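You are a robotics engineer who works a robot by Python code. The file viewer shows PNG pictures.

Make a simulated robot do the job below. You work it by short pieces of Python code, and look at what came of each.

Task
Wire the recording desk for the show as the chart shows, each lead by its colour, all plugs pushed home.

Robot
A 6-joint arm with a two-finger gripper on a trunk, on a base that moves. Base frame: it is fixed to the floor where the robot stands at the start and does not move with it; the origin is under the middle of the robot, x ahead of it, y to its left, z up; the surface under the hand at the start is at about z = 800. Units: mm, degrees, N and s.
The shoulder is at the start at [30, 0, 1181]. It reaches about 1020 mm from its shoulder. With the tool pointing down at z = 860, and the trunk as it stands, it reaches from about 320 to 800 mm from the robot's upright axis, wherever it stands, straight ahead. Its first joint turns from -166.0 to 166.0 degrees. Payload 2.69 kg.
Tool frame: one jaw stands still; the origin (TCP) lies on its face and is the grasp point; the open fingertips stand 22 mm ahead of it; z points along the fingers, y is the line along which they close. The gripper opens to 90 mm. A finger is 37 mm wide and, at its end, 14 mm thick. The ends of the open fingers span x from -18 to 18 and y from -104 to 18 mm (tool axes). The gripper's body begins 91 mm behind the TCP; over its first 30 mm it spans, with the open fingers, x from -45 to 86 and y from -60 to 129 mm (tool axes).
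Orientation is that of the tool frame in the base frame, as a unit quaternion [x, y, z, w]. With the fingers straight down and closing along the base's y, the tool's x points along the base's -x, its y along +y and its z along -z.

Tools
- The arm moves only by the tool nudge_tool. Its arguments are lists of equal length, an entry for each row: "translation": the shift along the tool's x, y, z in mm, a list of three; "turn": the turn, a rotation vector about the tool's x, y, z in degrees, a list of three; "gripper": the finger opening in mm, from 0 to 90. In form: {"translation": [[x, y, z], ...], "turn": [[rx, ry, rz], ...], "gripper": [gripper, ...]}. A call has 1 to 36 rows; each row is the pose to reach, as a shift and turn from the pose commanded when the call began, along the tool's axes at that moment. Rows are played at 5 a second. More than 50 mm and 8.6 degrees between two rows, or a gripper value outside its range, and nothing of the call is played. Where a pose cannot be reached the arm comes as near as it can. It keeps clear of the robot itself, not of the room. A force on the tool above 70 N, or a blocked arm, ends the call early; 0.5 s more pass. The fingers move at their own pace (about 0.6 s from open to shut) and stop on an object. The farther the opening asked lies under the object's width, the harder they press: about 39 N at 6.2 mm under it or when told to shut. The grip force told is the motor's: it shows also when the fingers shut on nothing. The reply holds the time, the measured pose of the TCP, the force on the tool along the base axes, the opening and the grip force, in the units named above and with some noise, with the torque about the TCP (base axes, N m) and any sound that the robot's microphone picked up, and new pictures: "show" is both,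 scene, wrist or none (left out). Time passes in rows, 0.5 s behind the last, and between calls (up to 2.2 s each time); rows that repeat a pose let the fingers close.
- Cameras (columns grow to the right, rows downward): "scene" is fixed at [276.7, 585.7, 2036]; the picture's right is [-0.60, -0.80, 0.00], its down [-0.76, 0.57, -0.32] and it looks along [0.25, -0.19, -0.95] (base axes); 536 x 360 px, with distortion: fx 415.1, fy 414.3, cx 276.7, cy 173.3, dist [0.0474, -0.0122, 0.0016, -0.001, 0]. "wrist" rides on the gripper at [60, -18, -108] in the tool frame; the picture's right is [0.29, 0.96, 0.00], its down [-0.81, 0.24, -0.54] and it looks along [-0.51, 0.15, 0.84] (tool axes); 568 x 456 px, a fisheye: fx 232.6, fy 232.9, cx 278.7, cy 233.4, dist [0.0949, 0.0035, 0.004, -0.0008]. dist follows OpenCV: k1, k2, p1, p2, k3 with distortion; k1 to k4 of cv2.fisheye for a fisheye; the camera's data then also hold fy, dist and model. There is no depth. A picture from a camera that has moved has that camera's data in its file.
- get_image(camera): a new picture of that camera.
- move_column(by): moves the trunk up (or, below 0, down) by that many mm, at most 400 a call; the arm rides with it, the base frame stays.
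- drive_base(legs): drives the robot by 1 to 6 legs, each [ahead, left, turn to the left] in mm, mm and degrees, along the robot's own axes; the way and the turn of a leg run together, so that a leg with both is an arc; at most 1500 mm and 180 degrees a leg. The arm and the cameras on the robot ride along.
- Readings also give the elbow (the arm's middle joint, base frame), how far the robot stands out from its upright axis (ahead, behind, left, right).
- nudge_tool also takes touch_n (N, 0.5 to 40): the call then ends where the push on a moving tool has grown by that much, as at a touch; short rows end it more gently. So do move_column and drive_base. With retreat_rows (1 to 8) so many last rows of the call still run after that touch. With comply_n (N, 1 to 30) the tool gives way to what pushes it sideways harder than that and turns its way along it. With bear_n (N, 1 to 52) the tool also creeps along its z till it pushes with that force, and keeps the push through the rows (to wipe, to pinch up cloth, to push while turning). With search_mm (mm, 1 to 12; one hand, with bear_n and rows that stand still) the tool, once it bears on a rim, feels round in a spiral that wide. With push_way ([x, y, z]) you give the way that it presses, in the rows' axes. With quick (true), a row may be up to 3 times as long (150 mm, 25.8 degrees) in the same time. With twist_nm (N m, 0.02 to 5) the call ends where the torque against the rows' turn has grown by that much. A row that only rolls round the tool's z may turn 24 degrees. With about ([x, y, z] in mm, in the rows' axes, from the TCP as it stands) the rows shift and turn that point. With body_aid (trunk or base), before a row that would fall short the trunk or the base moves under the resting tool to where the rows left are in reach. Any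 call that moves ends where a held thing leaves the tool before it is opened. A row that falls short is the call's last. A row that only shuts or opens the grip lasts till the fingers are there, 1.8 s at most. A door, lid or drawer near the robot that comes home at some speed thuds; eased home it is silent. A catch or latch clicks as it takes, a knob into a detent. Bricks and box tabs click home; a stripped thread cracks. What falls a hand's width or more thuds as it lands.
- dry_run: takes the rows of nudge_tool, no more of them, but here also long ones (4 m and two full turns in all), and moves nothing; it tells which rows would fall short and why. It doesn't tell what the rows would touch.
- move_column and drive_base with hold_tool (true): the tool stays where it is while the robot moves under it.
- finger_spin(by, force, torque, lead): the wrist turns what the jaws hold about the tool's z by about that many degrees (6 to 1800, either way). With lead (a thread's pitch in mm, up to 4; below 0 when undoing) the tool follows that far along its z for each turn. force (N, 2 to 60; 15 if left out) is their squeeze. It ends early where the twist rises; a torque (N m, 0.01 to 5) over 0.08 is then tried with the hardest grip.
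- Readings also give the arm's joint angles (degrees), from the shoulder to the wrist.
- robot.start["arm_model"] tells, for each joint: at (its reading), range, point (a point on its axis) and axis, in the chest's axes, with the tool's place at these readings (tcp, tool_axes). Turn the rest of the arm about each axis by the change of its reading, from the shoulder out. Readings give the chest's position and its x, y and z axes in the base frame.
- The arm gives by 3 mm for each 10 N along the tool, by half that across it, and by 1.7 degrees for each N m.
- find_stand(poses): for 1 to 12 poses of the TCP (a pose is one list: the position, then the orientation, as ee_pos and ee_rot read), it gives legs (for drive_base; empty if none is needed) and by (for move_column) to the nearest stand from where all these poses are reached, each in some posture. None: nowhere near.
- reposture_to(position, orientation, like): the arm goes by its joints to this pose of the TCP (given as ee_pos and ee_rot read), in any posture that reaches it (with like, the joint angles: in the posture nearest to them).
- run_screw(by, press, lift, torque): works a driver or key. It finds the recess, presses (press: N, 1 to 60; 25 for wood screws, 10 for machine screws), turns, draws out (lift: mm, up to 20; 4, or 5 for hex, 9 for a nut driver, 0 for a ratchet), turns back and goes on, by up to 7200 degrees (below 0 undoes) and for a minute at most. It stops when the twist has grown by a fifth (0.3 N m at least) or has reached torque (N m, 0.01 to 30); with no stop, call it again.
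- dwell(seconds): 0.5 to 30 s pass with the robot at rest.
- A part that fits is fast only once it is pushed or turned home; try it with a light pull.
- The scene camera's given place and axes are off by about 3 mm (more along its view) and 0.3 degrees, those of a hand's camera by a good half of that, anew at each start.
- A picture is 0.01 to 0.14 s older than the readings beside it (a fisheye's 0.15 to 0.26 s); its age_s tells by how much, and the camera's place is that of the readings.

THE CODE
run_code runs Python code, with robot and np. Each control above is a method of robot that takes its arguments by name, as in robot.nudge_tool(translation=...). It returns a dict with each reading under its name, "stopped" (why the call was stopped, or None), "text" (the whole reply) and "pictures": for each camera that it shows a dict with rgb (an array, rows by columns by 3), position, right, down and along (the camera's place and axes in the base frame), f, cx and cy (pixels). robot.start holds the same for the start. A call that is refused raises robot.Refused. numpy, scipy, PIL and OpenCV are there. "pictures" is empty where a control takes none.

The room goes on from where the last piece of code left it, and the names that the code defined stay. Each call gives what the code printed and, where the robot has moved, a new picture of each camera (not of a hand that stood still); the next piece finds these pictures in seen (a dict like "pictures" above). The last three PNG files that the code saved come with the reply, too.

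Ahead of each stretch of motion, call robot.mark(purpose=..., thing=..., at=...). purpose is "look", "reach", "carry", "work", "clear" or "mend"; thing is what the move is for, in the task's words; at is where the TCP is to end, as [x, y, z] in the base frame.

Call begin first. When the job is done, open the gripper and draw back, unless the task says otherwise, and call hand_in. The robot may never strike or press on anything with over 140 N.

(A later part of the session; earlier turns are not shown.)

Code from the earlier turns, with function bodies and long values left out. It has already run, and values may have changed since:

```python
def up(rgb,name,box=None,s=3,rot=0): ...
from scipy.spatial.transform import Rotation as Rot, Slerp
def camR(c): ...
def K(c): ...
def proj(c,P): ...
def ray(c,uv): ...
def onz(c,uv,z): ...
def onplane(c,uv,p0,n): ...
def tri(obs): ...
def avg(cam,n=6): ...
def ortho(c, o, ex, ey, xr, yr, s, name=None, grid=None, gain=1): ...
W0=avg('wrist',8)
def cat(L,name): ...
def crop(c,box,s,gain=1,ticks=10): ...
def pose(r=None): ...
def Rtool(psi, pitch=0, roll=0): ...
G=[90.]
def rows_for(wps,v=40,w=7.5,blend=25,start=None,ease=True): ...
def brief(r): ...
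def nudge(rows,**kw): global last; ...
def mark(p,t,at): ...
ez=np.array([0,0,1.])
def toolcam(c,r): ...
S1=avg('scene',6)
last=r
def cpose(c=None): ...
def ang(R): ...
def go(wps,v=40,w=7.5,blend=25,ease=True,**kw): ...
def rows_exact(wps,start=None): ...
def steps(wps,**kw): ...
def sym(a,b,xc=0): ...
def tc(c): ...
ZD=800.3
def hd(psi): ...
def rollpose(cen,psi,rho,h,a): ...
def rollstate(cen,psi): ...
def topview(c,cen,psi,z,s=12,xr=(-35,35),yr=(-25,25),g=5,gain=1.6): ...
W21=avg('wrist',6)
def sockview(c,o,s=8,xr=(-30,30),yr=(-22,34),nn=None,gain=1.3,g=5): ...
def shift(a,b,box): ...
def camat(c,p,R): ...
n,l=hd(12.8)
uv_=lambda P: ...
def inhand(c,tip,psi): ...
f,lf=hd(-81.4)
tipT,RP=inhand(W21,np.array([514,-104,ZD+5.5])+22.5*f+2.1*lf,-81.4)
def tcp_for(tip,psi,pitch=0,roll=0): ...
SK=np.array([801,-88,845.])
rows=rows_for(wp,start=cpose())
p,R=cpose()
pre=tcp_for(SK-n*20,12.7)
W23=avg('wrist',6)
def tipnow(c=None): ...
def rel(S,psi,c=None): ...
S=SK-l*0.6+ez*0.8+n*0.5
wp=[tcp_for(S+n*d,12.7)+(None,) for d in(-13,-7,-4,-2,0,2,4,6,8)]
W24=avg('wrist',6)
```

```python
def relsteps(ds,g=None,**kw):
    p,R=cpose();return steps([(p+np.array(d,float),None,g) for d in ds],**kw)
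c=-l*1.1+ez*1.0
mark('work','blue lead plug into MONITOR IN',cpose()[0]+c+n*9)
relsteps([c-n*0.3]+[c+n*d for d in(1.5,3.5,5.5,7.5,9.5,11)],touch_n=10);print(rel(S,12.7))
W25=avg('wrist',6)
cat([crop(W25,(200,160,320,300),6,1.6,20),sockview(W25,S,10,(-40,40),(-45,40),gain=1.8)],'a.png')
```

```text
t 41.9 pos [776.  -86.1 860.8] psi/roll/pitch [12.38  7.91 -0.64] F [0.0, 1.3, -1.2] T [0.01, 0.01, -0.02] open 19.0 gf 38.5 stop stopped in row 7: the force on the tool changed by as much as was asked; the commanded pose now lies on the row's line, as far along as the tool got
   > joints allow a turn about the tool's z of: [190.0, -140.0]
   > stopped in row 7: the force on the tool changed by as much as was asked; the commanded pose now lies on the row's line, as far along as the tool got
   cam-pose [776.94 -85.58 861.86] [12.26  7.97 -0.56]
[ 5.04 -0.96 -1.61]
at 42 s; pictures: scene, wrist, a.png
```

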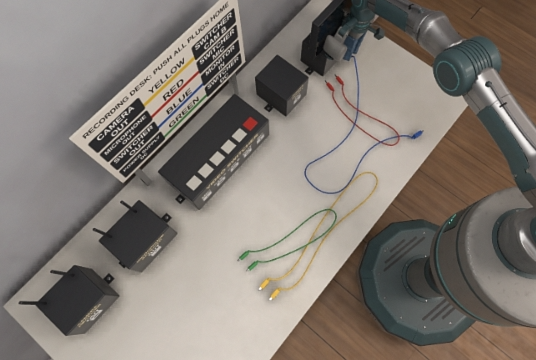

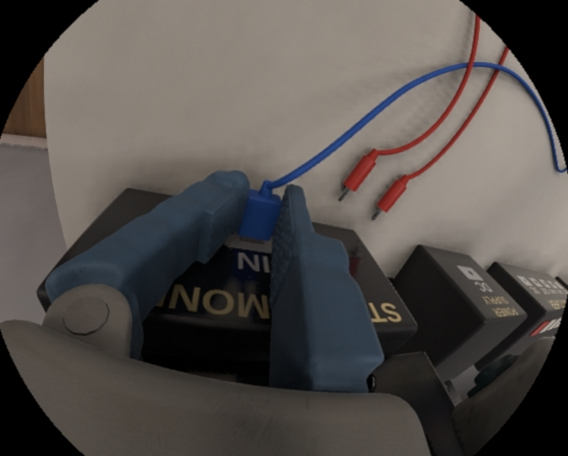

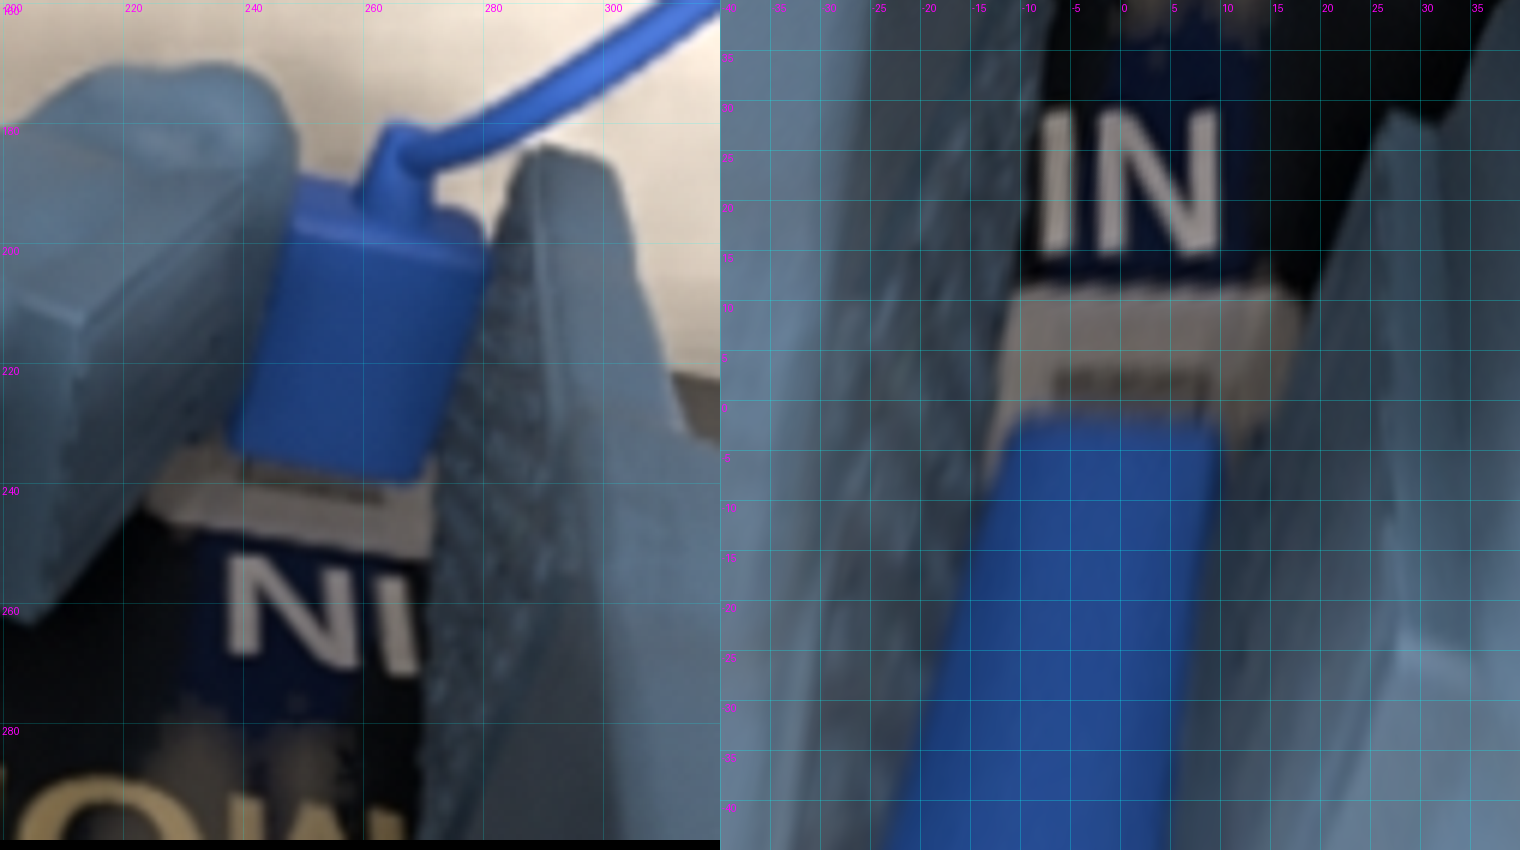

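```python
def bear(F,nn,rows=6,**kw):
    p,R=cpose();w=[float(x) for x in R.inv().apply(nn)]
    r=nudge(dict(translation=[[0,0,0]]*rows,turn=[[0,0,0]]*rows,gripper=[G[0]]*rows),bear_n=F,push_way=w,**kw)
    p,R=cpose();print('   cam-pose',p,ang(R));return r
mark('work','blue lead plug into MONITOR IN',cpose()[0]+n*4)
bear(25,n,5);print(rel(S,12.7))
W26=avg('wrist',6)
cat([crop(W26,(200,160,320,300),6,1.6,20),sockview(W26,S,10,(-40,40),(-45,40),gain=1.8)],'a.png')
```

```text
t 43.2 pos [781.1 -85.3 862.3] psi/roll/pitch [12.34  8.09 -1.2 ] F [-24.7, -1.5, 2.6] T [0.0, 0.29, 0.01] open 19.0 gf 38.1 stop None
   > mean force: [-15.25, -0.93, 1.1]
   > joints allow a turn about the tool's z of: [190.0, -140.0]
   > heard: snap
   cam-pose [781.34 -84.56 861.67] [12.31  8.25 -1.01]
[ 9.43 -0.79 -2.07]
at 43 s; pictures: scene, wrist, a.png
```

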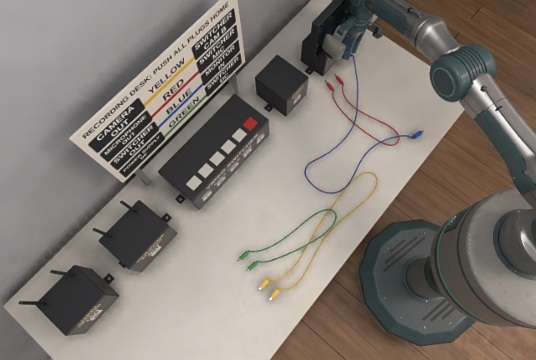

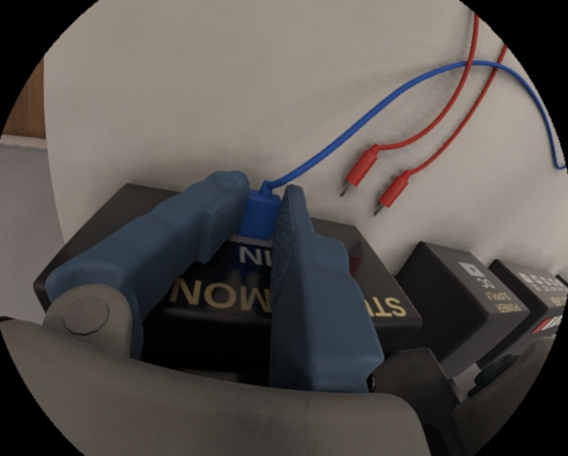

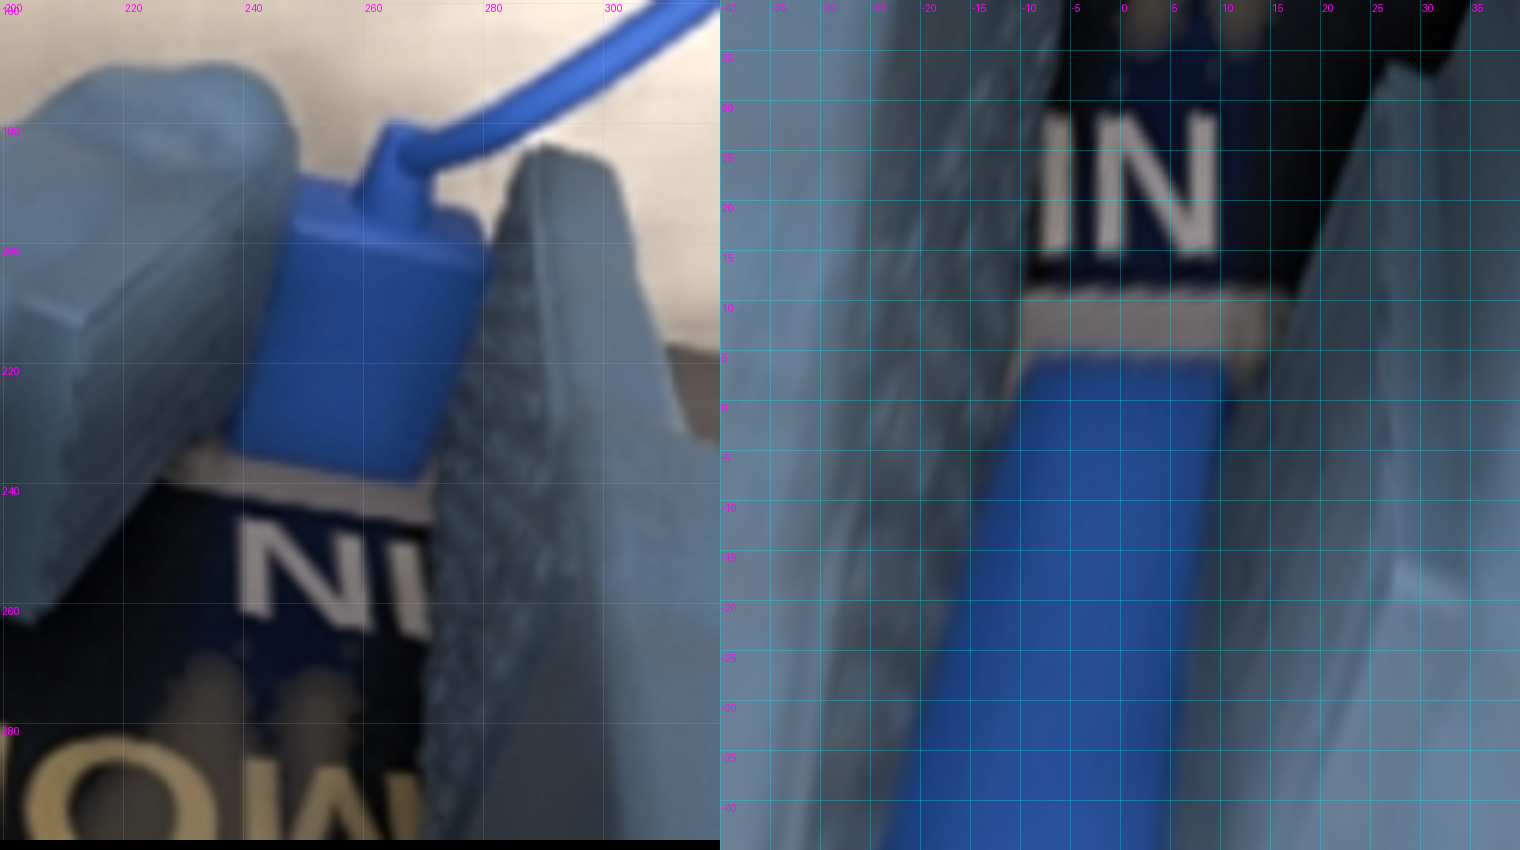

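```python
def Fn(r,nn):
    return float(np.array(r.get('mean force',r['wrist_force']))@nn)
mark('work','blue lead plug (light pull)',cpose()[0]-n*0.5)
r=relsteps([-n*2,-n*4,-n*4]);print(Fn(r,n),rel(S,12.7))
```

```text
t 43.8 pos [781.  -85.3 862.2] psi/roll/pitch [12.59  7.72 -1.  ] F [-15.2, -2.7, 1.2] T [-0.04, 0.15, 0.0] open 19.0 gf 38.6 stop None
   > joints allow a turn about the tool's z of: [190.0, -140.0]
   cam-pose [781.01 -83.88 861.65] [12.34  8.02 -0.79]
-15.420451129017122 [ 9.33 -0.13 -1.95]
at 44 s; pictures: scene, wrist
```

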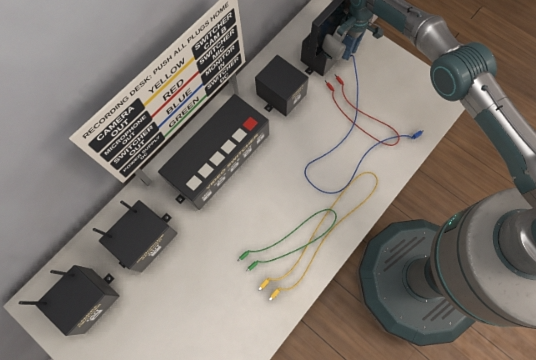

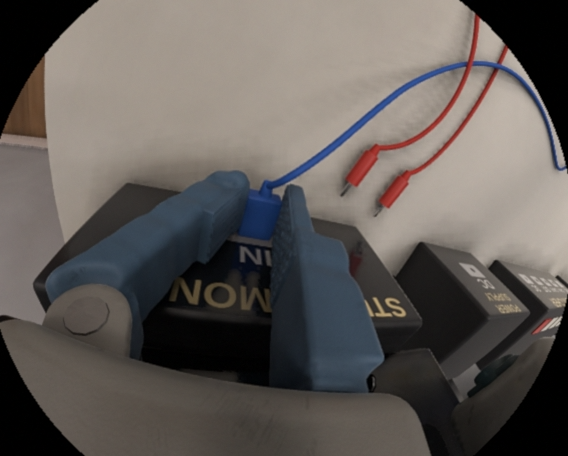

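```python
r=relsteps([-n*3,-n*6,-n*7.3,-n*7.3,-n*7.3]);print(Fn(r,n),rel(S,12.7))
W27=avg('wrist',6)
print(shift(W26,W27,(232,242,270,275)))
cat([sockview(W26,S,8,(-30,30),(-25,35),gain=1.8),sockview(W27,S,8,(-30,30),(-25,35),gain=1.8),ortho(W27,[0,0,ZD+6],[0,-1,0],[1,0,0],(-50,60),(680,800),7,None,10,1.2)],'a.png')
S2=avg('scene',4)
ortho(S2,[0,0,805],-l,n,(-950,450),(320,920),1.2,'b.png',50)
```

```text
t 44.9 pos [780.8 -85.3 861.9] psi/roll/pitch [12.66  7.61  0.04] F [4.5, 1.5, -2.2] T [0.02, -0.02, 0.09] open 19.0 gf 38.5 stop None
   > mean force: [4.85, 0.97, -2.53]
   > joints allow a turn about the tool's z of: [190.0, -140.0]
   cam-pose [780.79 -83.77 861.97] [12.46  7.85  0.01]
4.944376411072865 [ 9.38 -0.02 -1.21]
[-0.3   0.41]
at 45 s; pictures: scene, wrist, a.png, b.png
```

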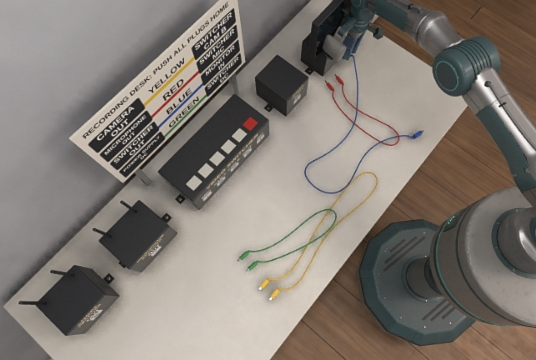

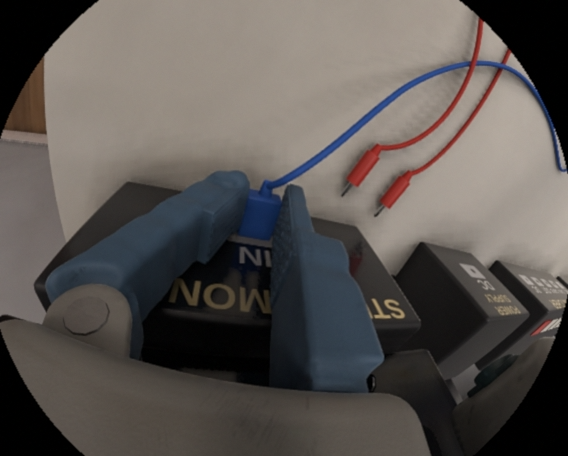

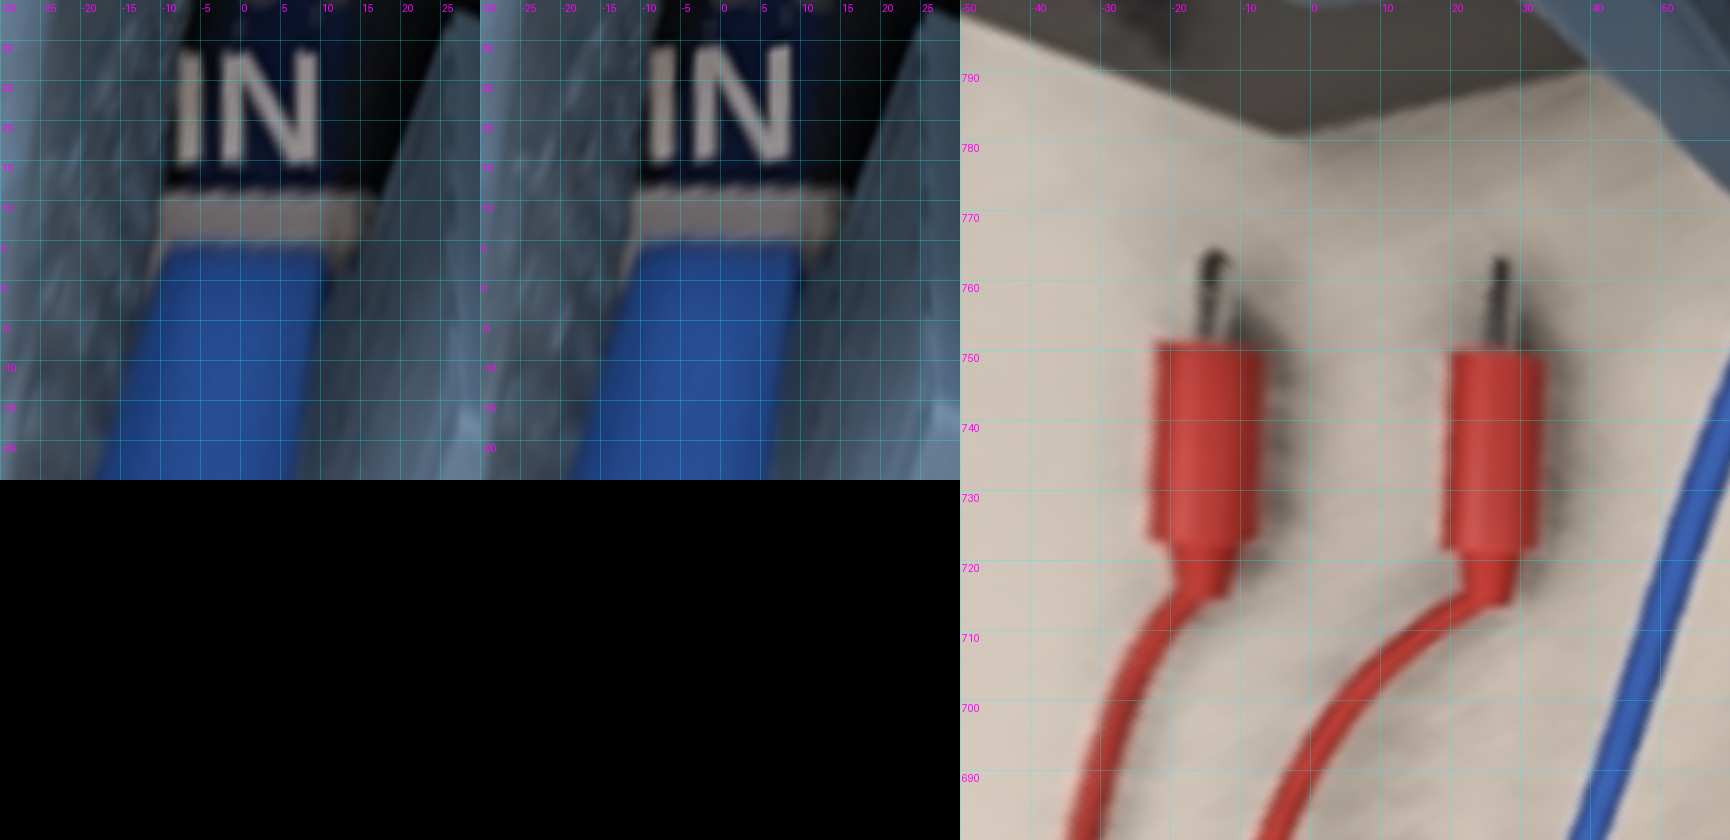

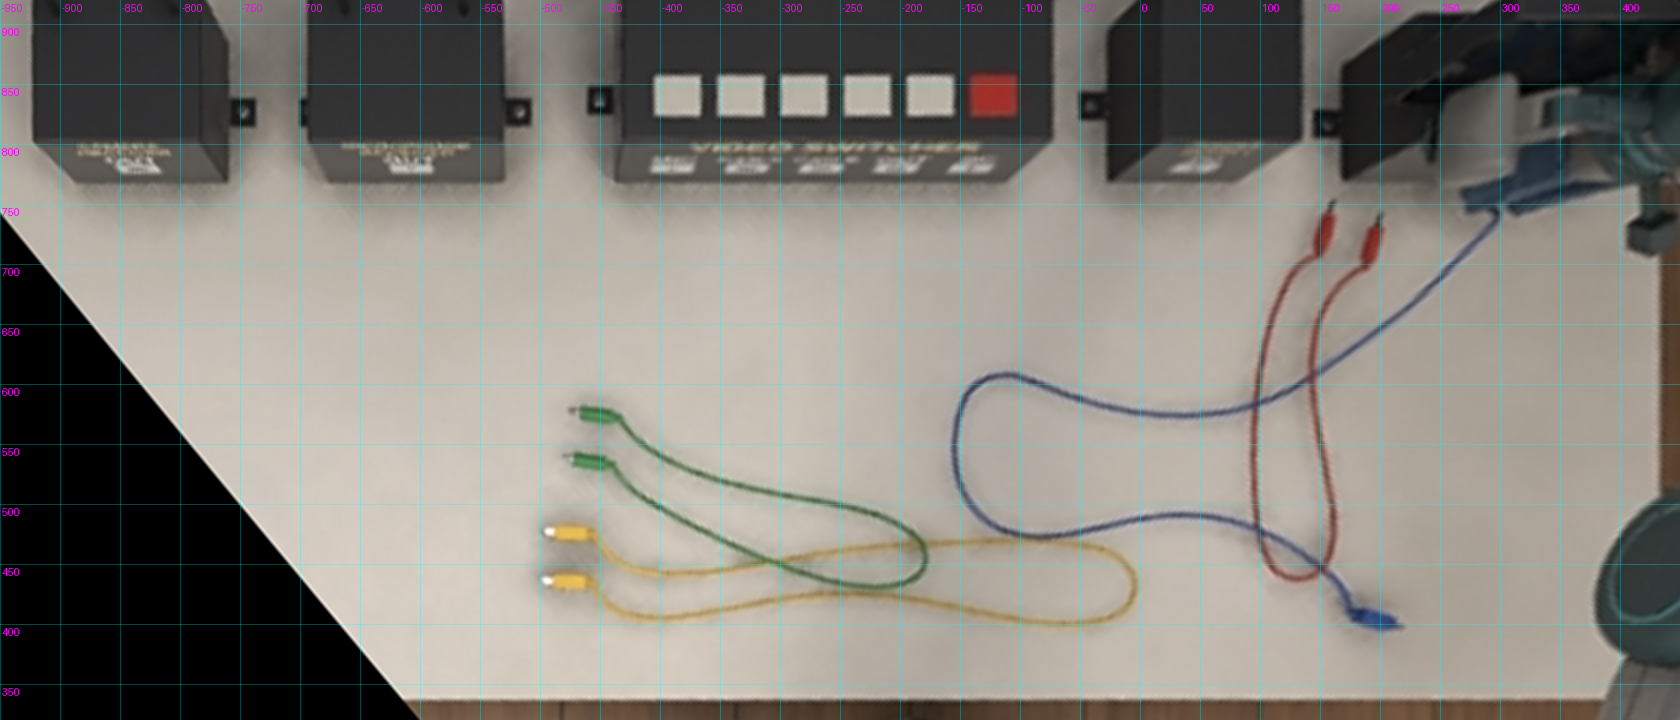

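```python
def roundpose(front,psi,a=14,dz=0,gap=8.5):
    f,lf=hd(psi);A=np.array([front[0],front[1],ZD+6+dz])-21*f;R=Rtool(psi,0,a)
    return A-R.apply([0,-gap,14.5]),R
def release(nn,g,thing,up=28,back=6,relax=1.5):
    p,R=cpose();lf=np.cross(ez,nn)
    mark('clear',thing,p+lf*3+ez*up-nn*back)
    return [(p+nn*relax,R,g),(p+nn*relax+lf*1,R,g),(p+lf*3+ez*4,R,g),(p+lf*3+ez*up*0.5-nn*back*0.3,R,g),(p+lf*3+ez*up-nn*back,R,g)]
def path(wps,start,g0,v=40,w=7.5,blend=25):
    # absolute rows of a smooth path
    old=G[0];G[0]=g0;r=rows_for(wps,v,w,blend,start=start);G[0]=old
    p0,R0=start
    return [(p0+R0.apply(t),R0*Rot.from_rotvec(u,degrees=True),g) for t,u,g in zip(r['translation'],r['turn'],r['gripper'])]
steps(release(n,28,'blue lead plug'))
W28=avg('wrist',4)
fr,ps=(751.2,14.3),-2
t=roundpose(fr,ps,dz=22)
mark('reach','red lead plug',t[0])
go([([738,-5,885],t[1],18),t+(16,)],v=28,blend=20)
W29=avg('wrist',6)
cat([crop(W28,(200,160,320,300),5,1.6,20),topview(W29,fr,ps,ZD+6,12,(-45,25))],'a.png')
```

```text
t 46.5 pos [773.  -84.3 890.1] psi/roll/pitch [12.65  7.62 -0.08] F [-0.9, 0.7, 0.7] T [-0.03, 0.03, -0.04] open 28.5 gf 0.1 stop None
   > joints allow a turn about the tool's z of: [190.0, -140.0]
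   cam-pose [772.94 -83.31 891.37] [12.49  7.89 -0.11]
t 49.4 pos [726.3  19.8 841.6] psi/roll/pitch [-1.83 13.33  0.13] F [-0.5, 0.6, -0.2] T [0.01, -0.02, 0.01] open 15.1 gf 0.2 stop None
   > joints allow a turn about the tool's z of: [180.0, -160.0]
   cam-pose [728.25  19.98 843.27] [-1.98 13.64  0.07]
at 49 s; pictures: scene, wrist, a.png
```

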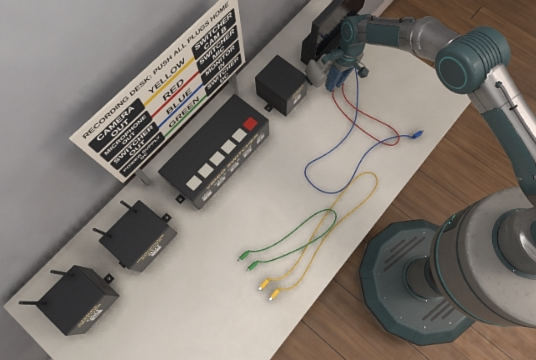

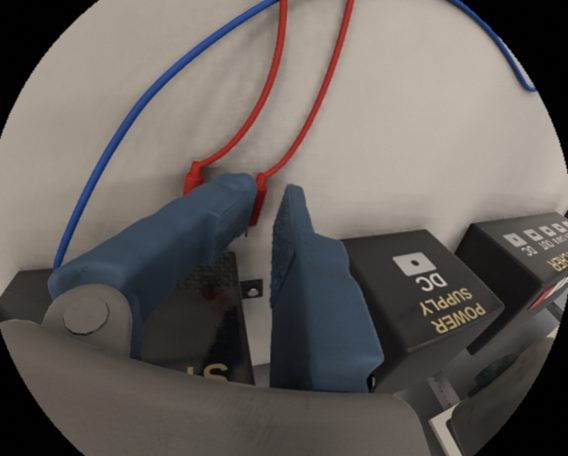

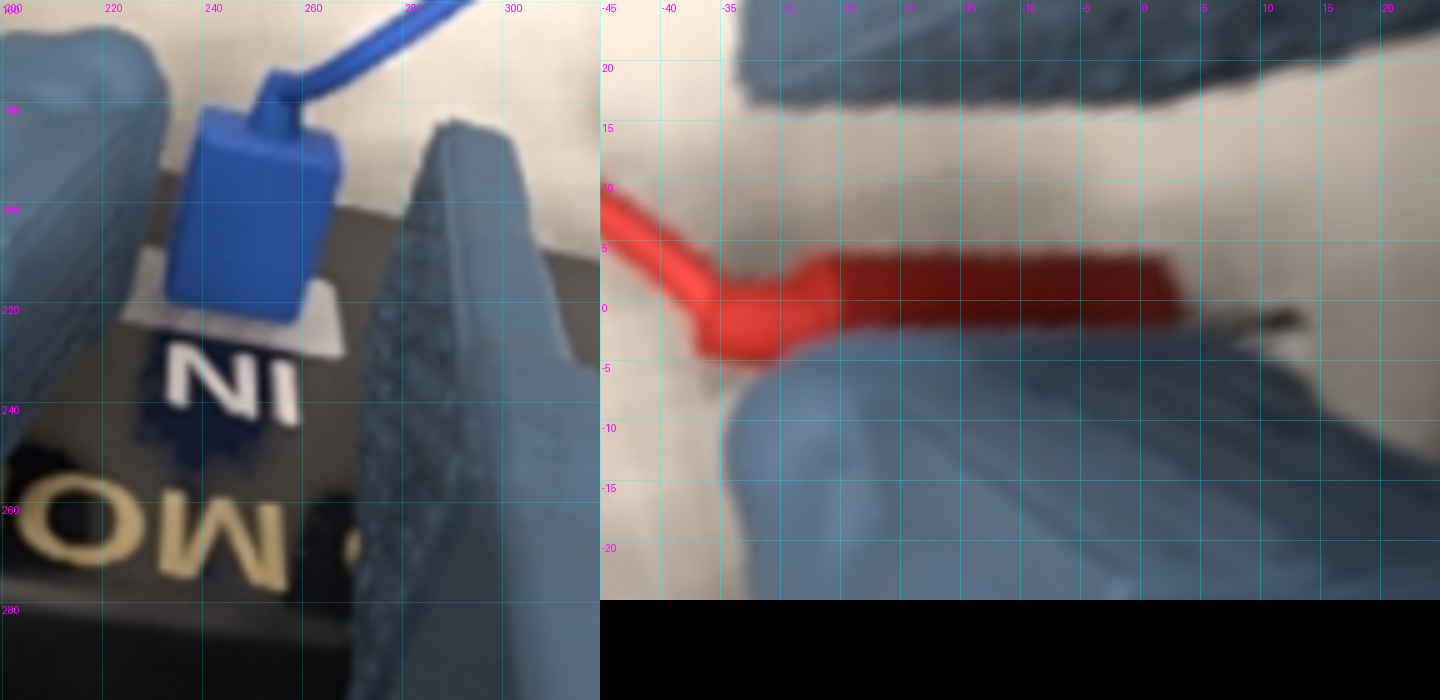

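```python
f,lf=hd(ps);fr=np.array([751.2,14.3,0])-2.3*lf
t=roundpose(fr,ps,gap=8.8)
mark('reach','red lead plug',t[0])
steps([(t[0]+ez*d,t[1],16) for d in(16,10,6,3,1,-0.5,-2)],touch_n=3)
W30=avg('wrist',4)
cat([crop(W30,(200,160,320,300),5,1.6,20),topview(W30,fr,ps,ZD+6,12,(-45,25))],'a.png');print(t[0])
```

```text
t 51.1 pos [729.6  16.1 821.5] psi/roll/pitch [-1.73 14.25  0.01] F [-0.3, 0.7, 2.0] T [0.0, -0.02, 0.04] open 15.1 gf 0.1 stop None
   > joints allow a turn about the tool's z of: [180.0, -150.0]
   cam-pose [729.54  17.06 822.4 ] [-2.06 14.41  0.01]
[730.31  17.76 822.5 ]
at 51 s; pictures: scene, wrist, a.png
```

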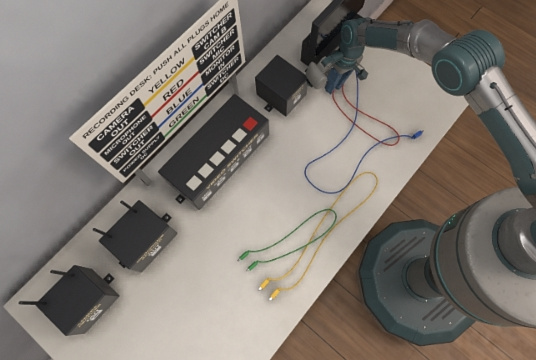

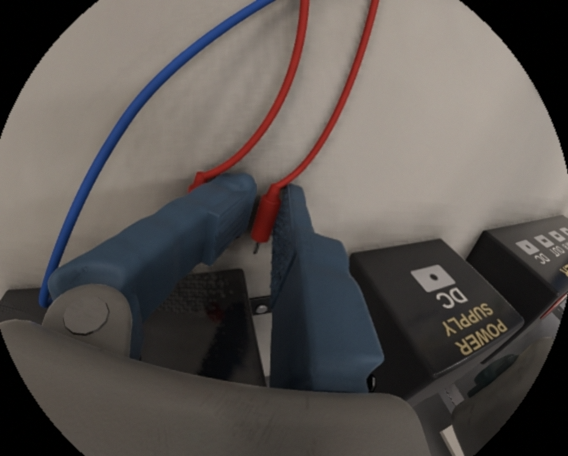

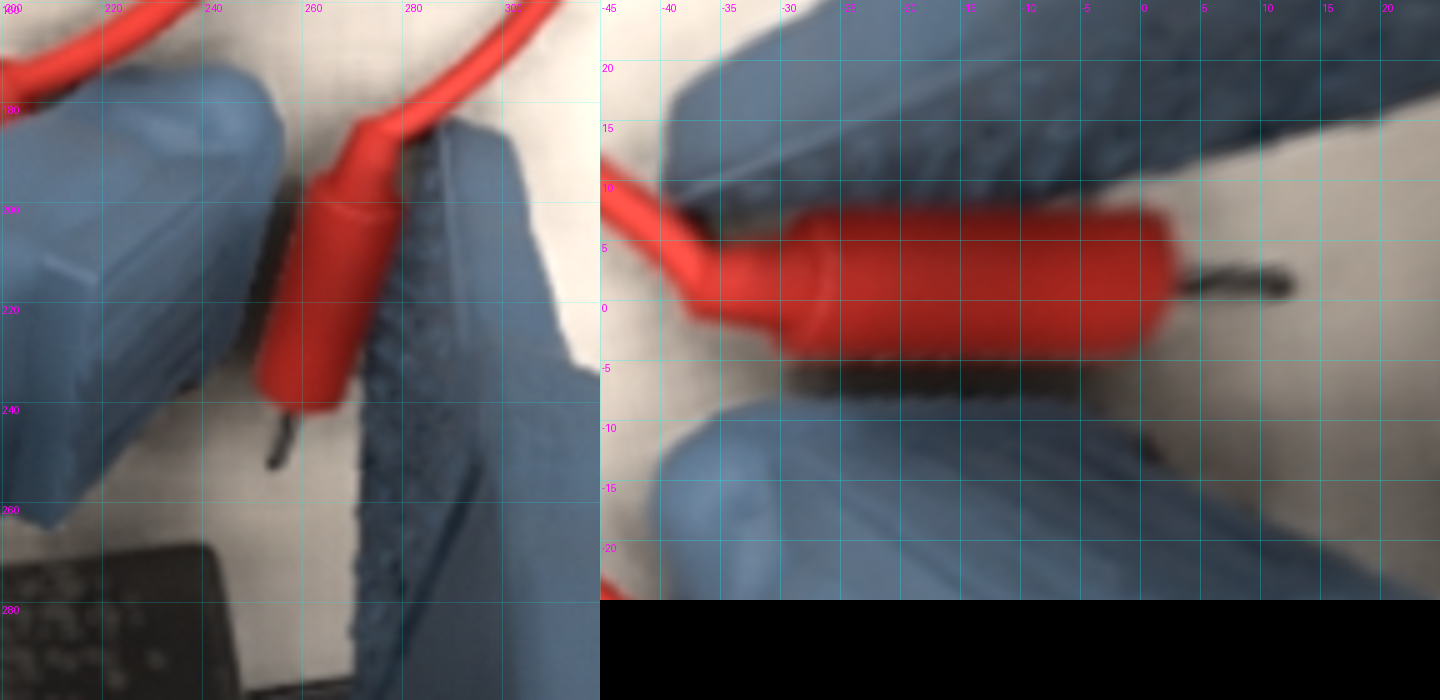

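```python
relsteps([ez*0.3],g=2)
W31=avg('wrist',6)
cat([crop(W31,(220,170,300,270),8,1.8,20),topview(W31,fr,ps,ZD+6,12,(-45,25))],'a.png')
# socket estimates from the start pictures, on the plane of the fronts
U=762.5
SOCK={}
for k,w in {'pwDC':(258.6,240),'OUT':(364.3,245.9),'CAMB':(387.5,247),'CAMA':(409,248),'MIC':(429,249),'micOUT':(486,251.7),'camOUT':(528.5,253.5)}.items():
    P=onplane(W0,w,n*U,n);Q=onz(W0,w,845);print(k,uv_(P),uv_(Q))
for k,w in {'swBL':(433.5,240.8),'micBR':(459.3,242.3),'micBL':(492,244.2),'camBR':(508.8,245.6),'camBL':(529.5,247)}.items(): print(k,uv_(onz(W0,w,800.3)))
cat([sockview(W29,n*U+l*100+ez*845,3.5,(-330,190),(-50,70))],'b.png')
```

```text
t 51.9 pos [729.9  16.3 821.6] psi/roll/pitch [-1.98 14.02 -0.13] F [-0.9, -0.9, 1.9] T [0.02, 0.0, -0.03] open 6.4 gf 33.1 stop None
   > joints allow a turn about the tool's z of: [180.0, -150.0]
   cam-pose [730.02  16.34 822.7 ] [-2.1  14.39 -0.18]
pwDC [762.5  -25.85 841.56] [760.17 -25.65 845.  ]
OUT [762.5  216.12 841.45] [760.09 214.3  845.  ]
CAMB [762.5  276.34 841.04] [759.82 273.74 845.  ]
CAMA [762.5  336.53 840.7 ] [759.59 333.1  845.  ]
MIC [762.5  397.18 840.8 ] [759.65 393.22 845.  ]
micOUT [762.5  608.31 841.13] [759.87 602.73 845.  ]
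camOUT [762.5  827.56 841.06] [759.83 819.85 845.  ]
swBL [762.55 437.5  800.3 ]
micBR [762.12 532.46 800.3 ]
micBL [761.43 675.13 800.3 ]
camBR [762.6  763.03 800.3 ]
camBL [762.87 887.67 800.3 ]
at 52 s; pictures: scene, wrist, a.png, b.png
```

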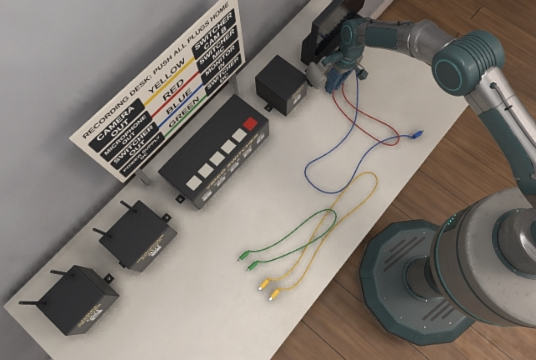

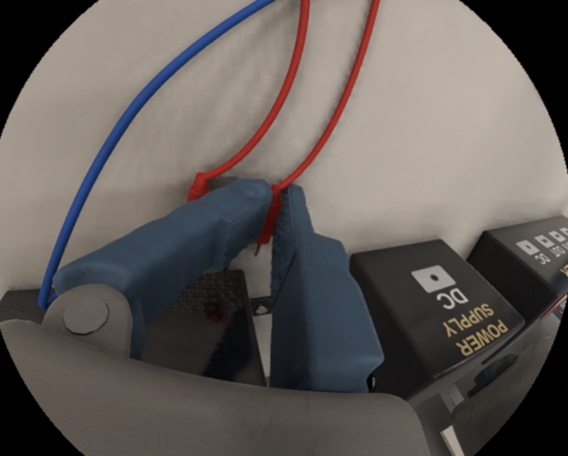

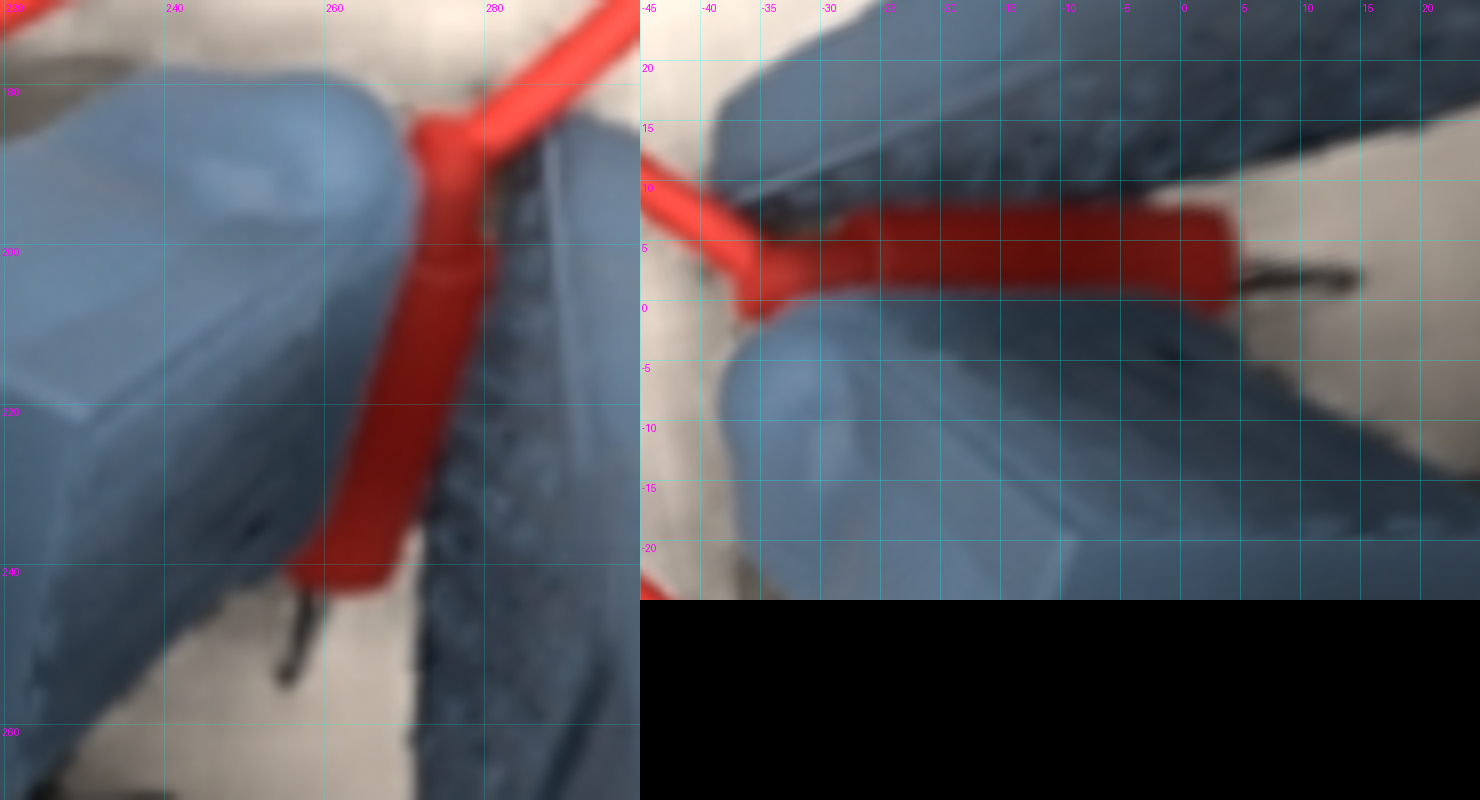

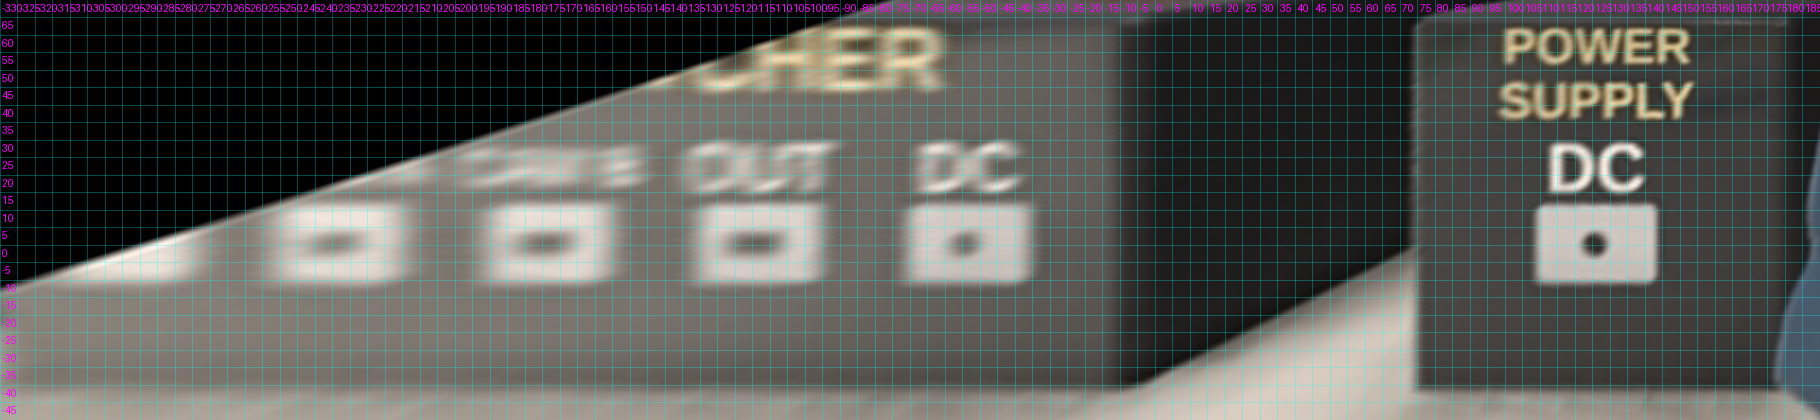

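```python
p,R=cpose()
mark('carry','red lead plug to MICROPHONE OUT',p+ez*10-n*4)
relsteps([ez*4-n*1,ez*9-n*3,ez*10-n*4])
W32=avg('wrist',6)
r=robot.dwell(seconds=1.5);brief(r)
W33=avg('wrist',6)
cat([crop(W,(220,170,300,270),7,1.8,20) for W in(W31,W32,W33)],'a.png')
```

```text
t 52.8 pos [727.   14.2 829.7] psi/roll/pitch [-1.85 14.02  0.  ] F [-0.5, -0.2, 0.8] T [0.03, 0.01, -0.01] open 6.4 gf 33.1 stop None
   > joints allow a turn about the tool's z of: [180.0, -150.0]
   cam-pose [726.53  14.43 831.2 ] [-2.05 14.42 -0.1 ]
t 54.3 pos [727.   14.3 829.8] psi/roll/pitch [-1.86 14.02 -0.11] F [0.3, 0.2, 0.4] T [0.0, 0.01, 0.01] open 6.4 gf 33.2 stop None
   > mean force: [0.28, -0.01, -0.06]
at 54 s; pictures: scene, wrist, a.png
```

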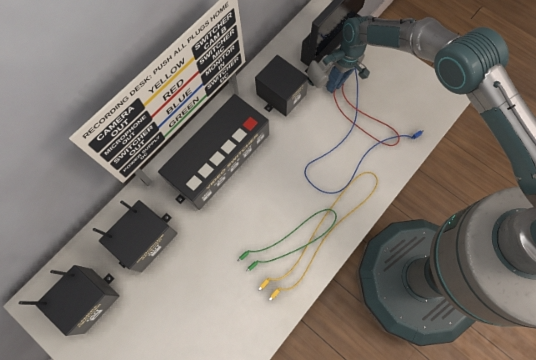

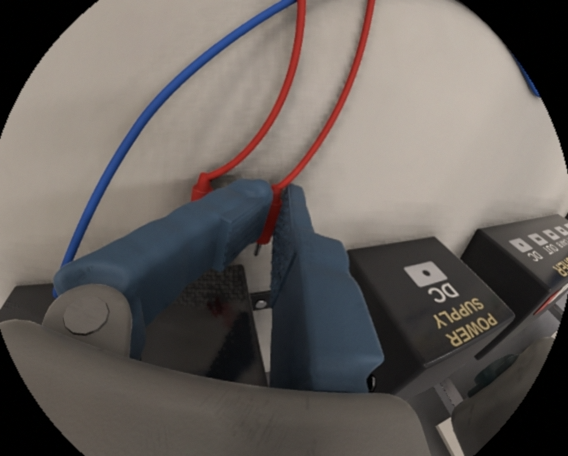

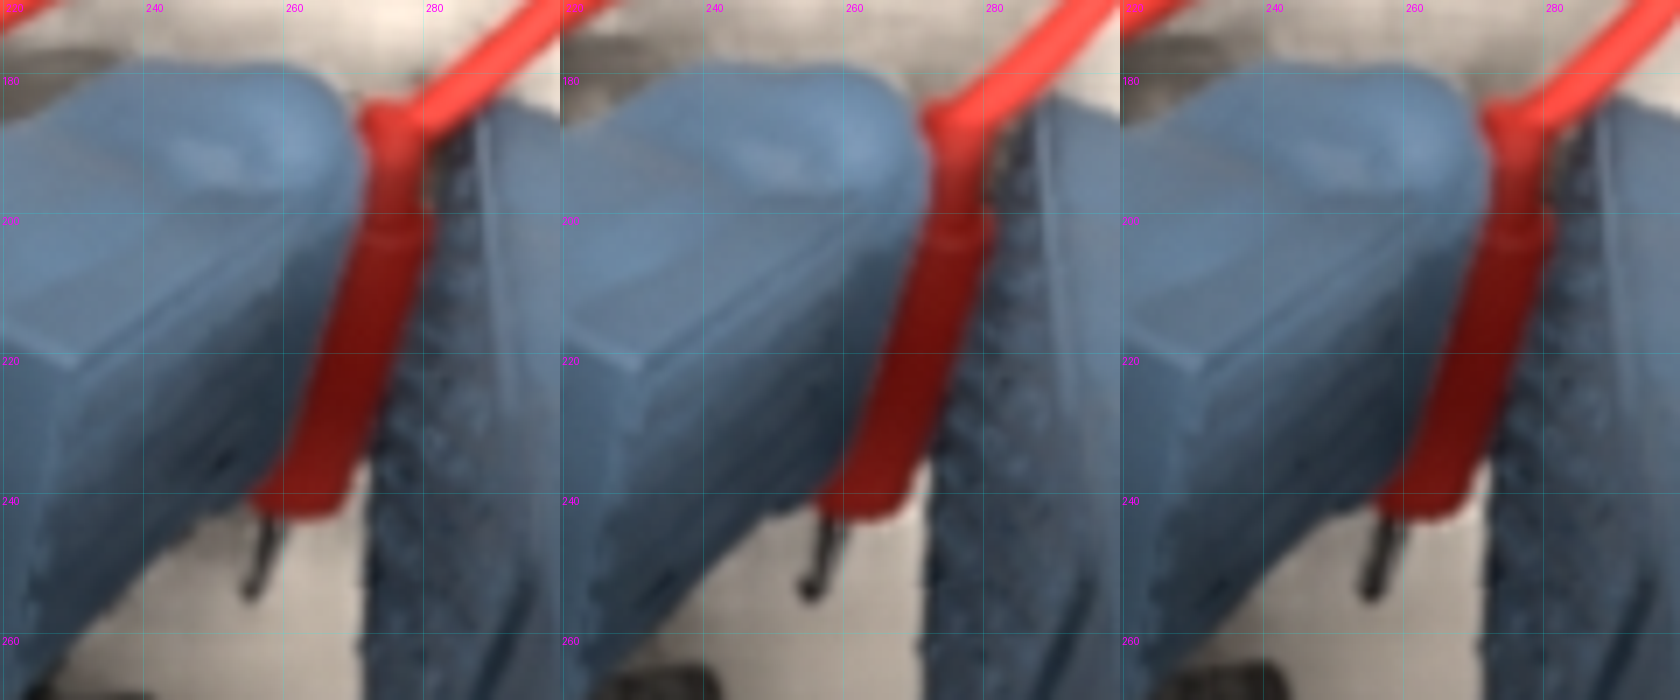

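```python
ZV=802.
def W_(u,v,z): return n*u+l*v+ez*z
tipw=onz(W31,(255.5,254.8),ZV+6)
tipT,RP=inhand(W31,tipw,-2.1);print(tipT)
def drive(du,dv,**kw):
    global last
    h=np.radians(last['robot x, y, heading'][2]);d=n*du+l*dv
    r=robot.drive_base(legs=[[float(d[0]*np.cos(h)+d[1]*np.sin(h)),float(-d[0]*np.sin(h)+d[1]*np.cos(h)),0]],**kw);last=r;brief(r);print('   base',r['robot x, y, heading'],uv_(np.array(r['robot x, y, heading'])));return r
t=tcp_for(W_(640,-70,875),12.8,0,-6)
mark('carry','red lead plug to MICROPHONE OUT',tcp_for(W_(742,603,844),12.8,0,-6)[0])
go([(cpose()[0]+ez*30-n*25,None,None),t+(None,)],v=30)
drive(40,300)
S3=avg('scene',4)
ortho(S3,[0,0,805],-l,n,(-950,450),(320,920),1.2,'b.png',50)
```

```text
[-34.28  -5.91  13.55]
t 56.1 pos [604.5  69.7 887.5] psi/roll/pitch [12.88  7.75 -0.16] F [-0.1, 1.0, 0.7] T [0.0, 0.01, -0.03] open 6.4 gf 33.0 stop None
   > joints allow a turn about the tool's z of: [190.0, -150.0]
   cam-pose [603.16  71.37 888.84] [12.84  7.96  0.01]
t 58.5 pos [575.5 372.1 889.1] psi/roll/pitch [13.22  7.88 -0.24] F [0.1, -0.9, 0.1] T [0.03, -0.04, 0.0] open 6.4 gf 32.2 stop None
   base [-26.3, 297.2, 0.5] [ 40.2  295.64   0.5 ]
at 59 s; pictures: scene, wrist, b.png
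```

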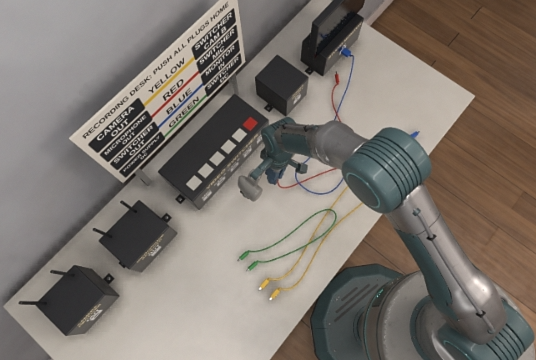

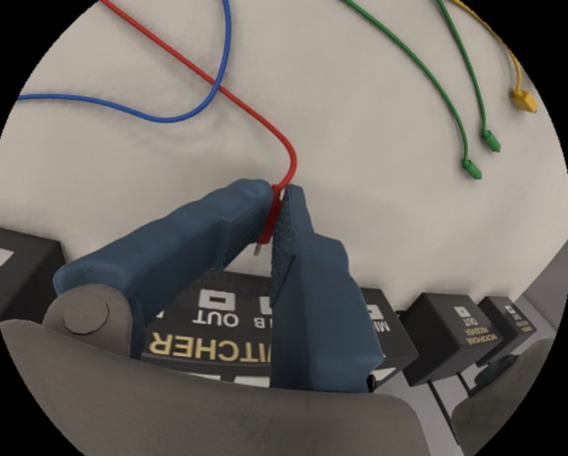

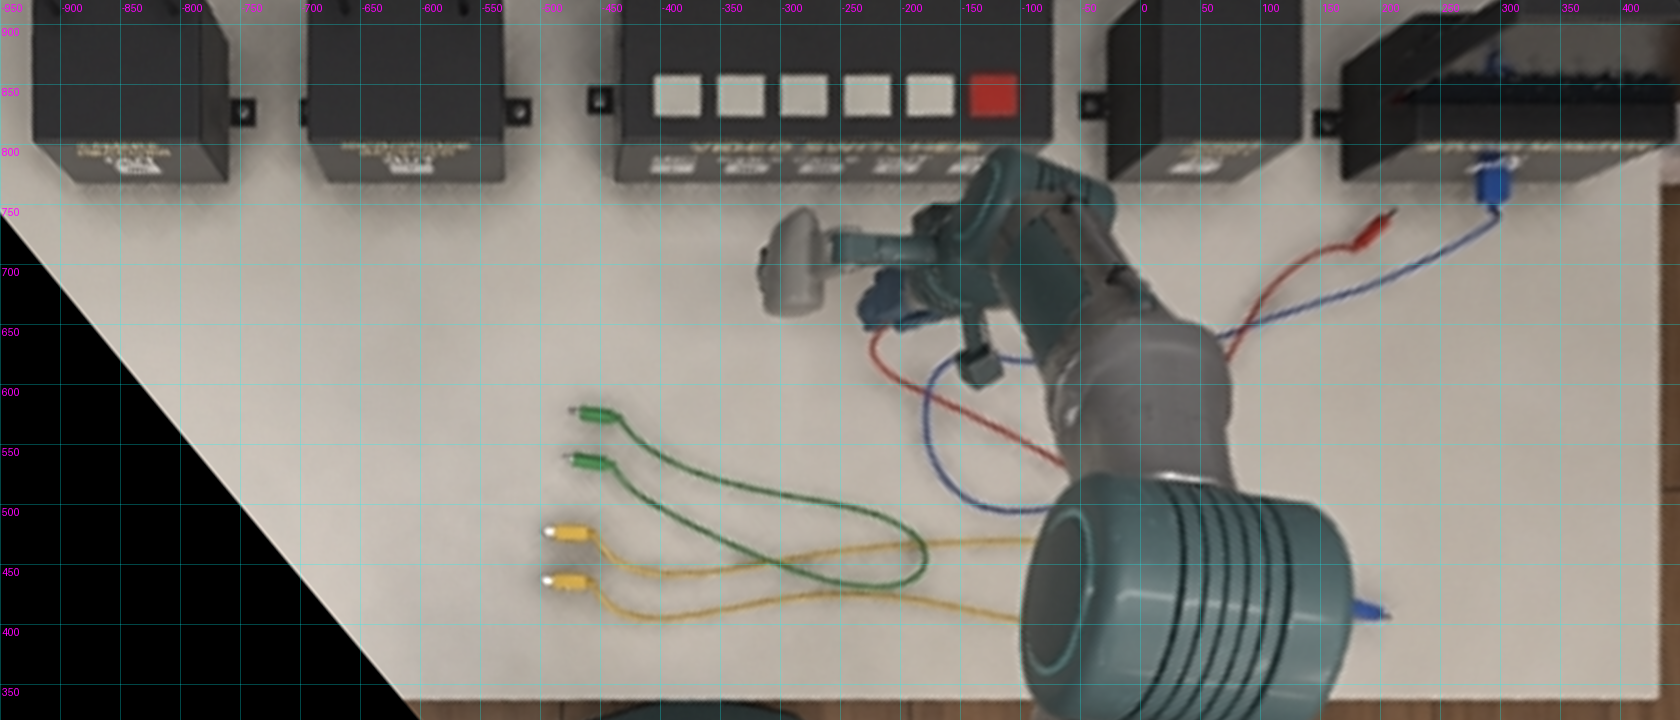

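```python
SK=W_(762.5,605,844.5)
pre=tcp_for(SK-n*20,12.8,0,-8)
wp=[tcp_for(W_(685,540,862),12.8,0,-8)+(None,),pre+(None,)]
print(robot.dry_run(**rows_for(wp+[tcp_for(SK+n*28,12.8,0,-8)+(None,)],start=cpose()))['text'])
mark('carry','red lead plug to MICROPHONE OUT',pre[0])
go(wp,v=30)
W34=avg('wrist',6);S3=avg('scene',4)
ortho(S3,[0,0,805],-l,n,(-950,450),(320,920),1.2,'b.png',50)
cat([crop(W34,(200,160,320,320),6,1.6,20),sockview(W34,SK,8,(-40,40),(-50,70))],'a.png');print(rel(SK,12.8))
```

```text
every row is in reach
t 61.9 pos [554.1 753.4 858.8] psi/roll/pitch [13.21  6.38 -0.3 ] F [-0.1, -0.3, -1.5] T [-0.02, 0.0, -0.01] open 6.4 gf 32.3 stop None
   > joints allow a turn about the tool's z of: [150.0, -190.0]
   cam-pose [555.14 753.15 858.11] [12.97  6.59 -0.25]
[-20.06   2.25  -0.67]
at 62 s; pictures: scene, wrist, b.png, a.png
```

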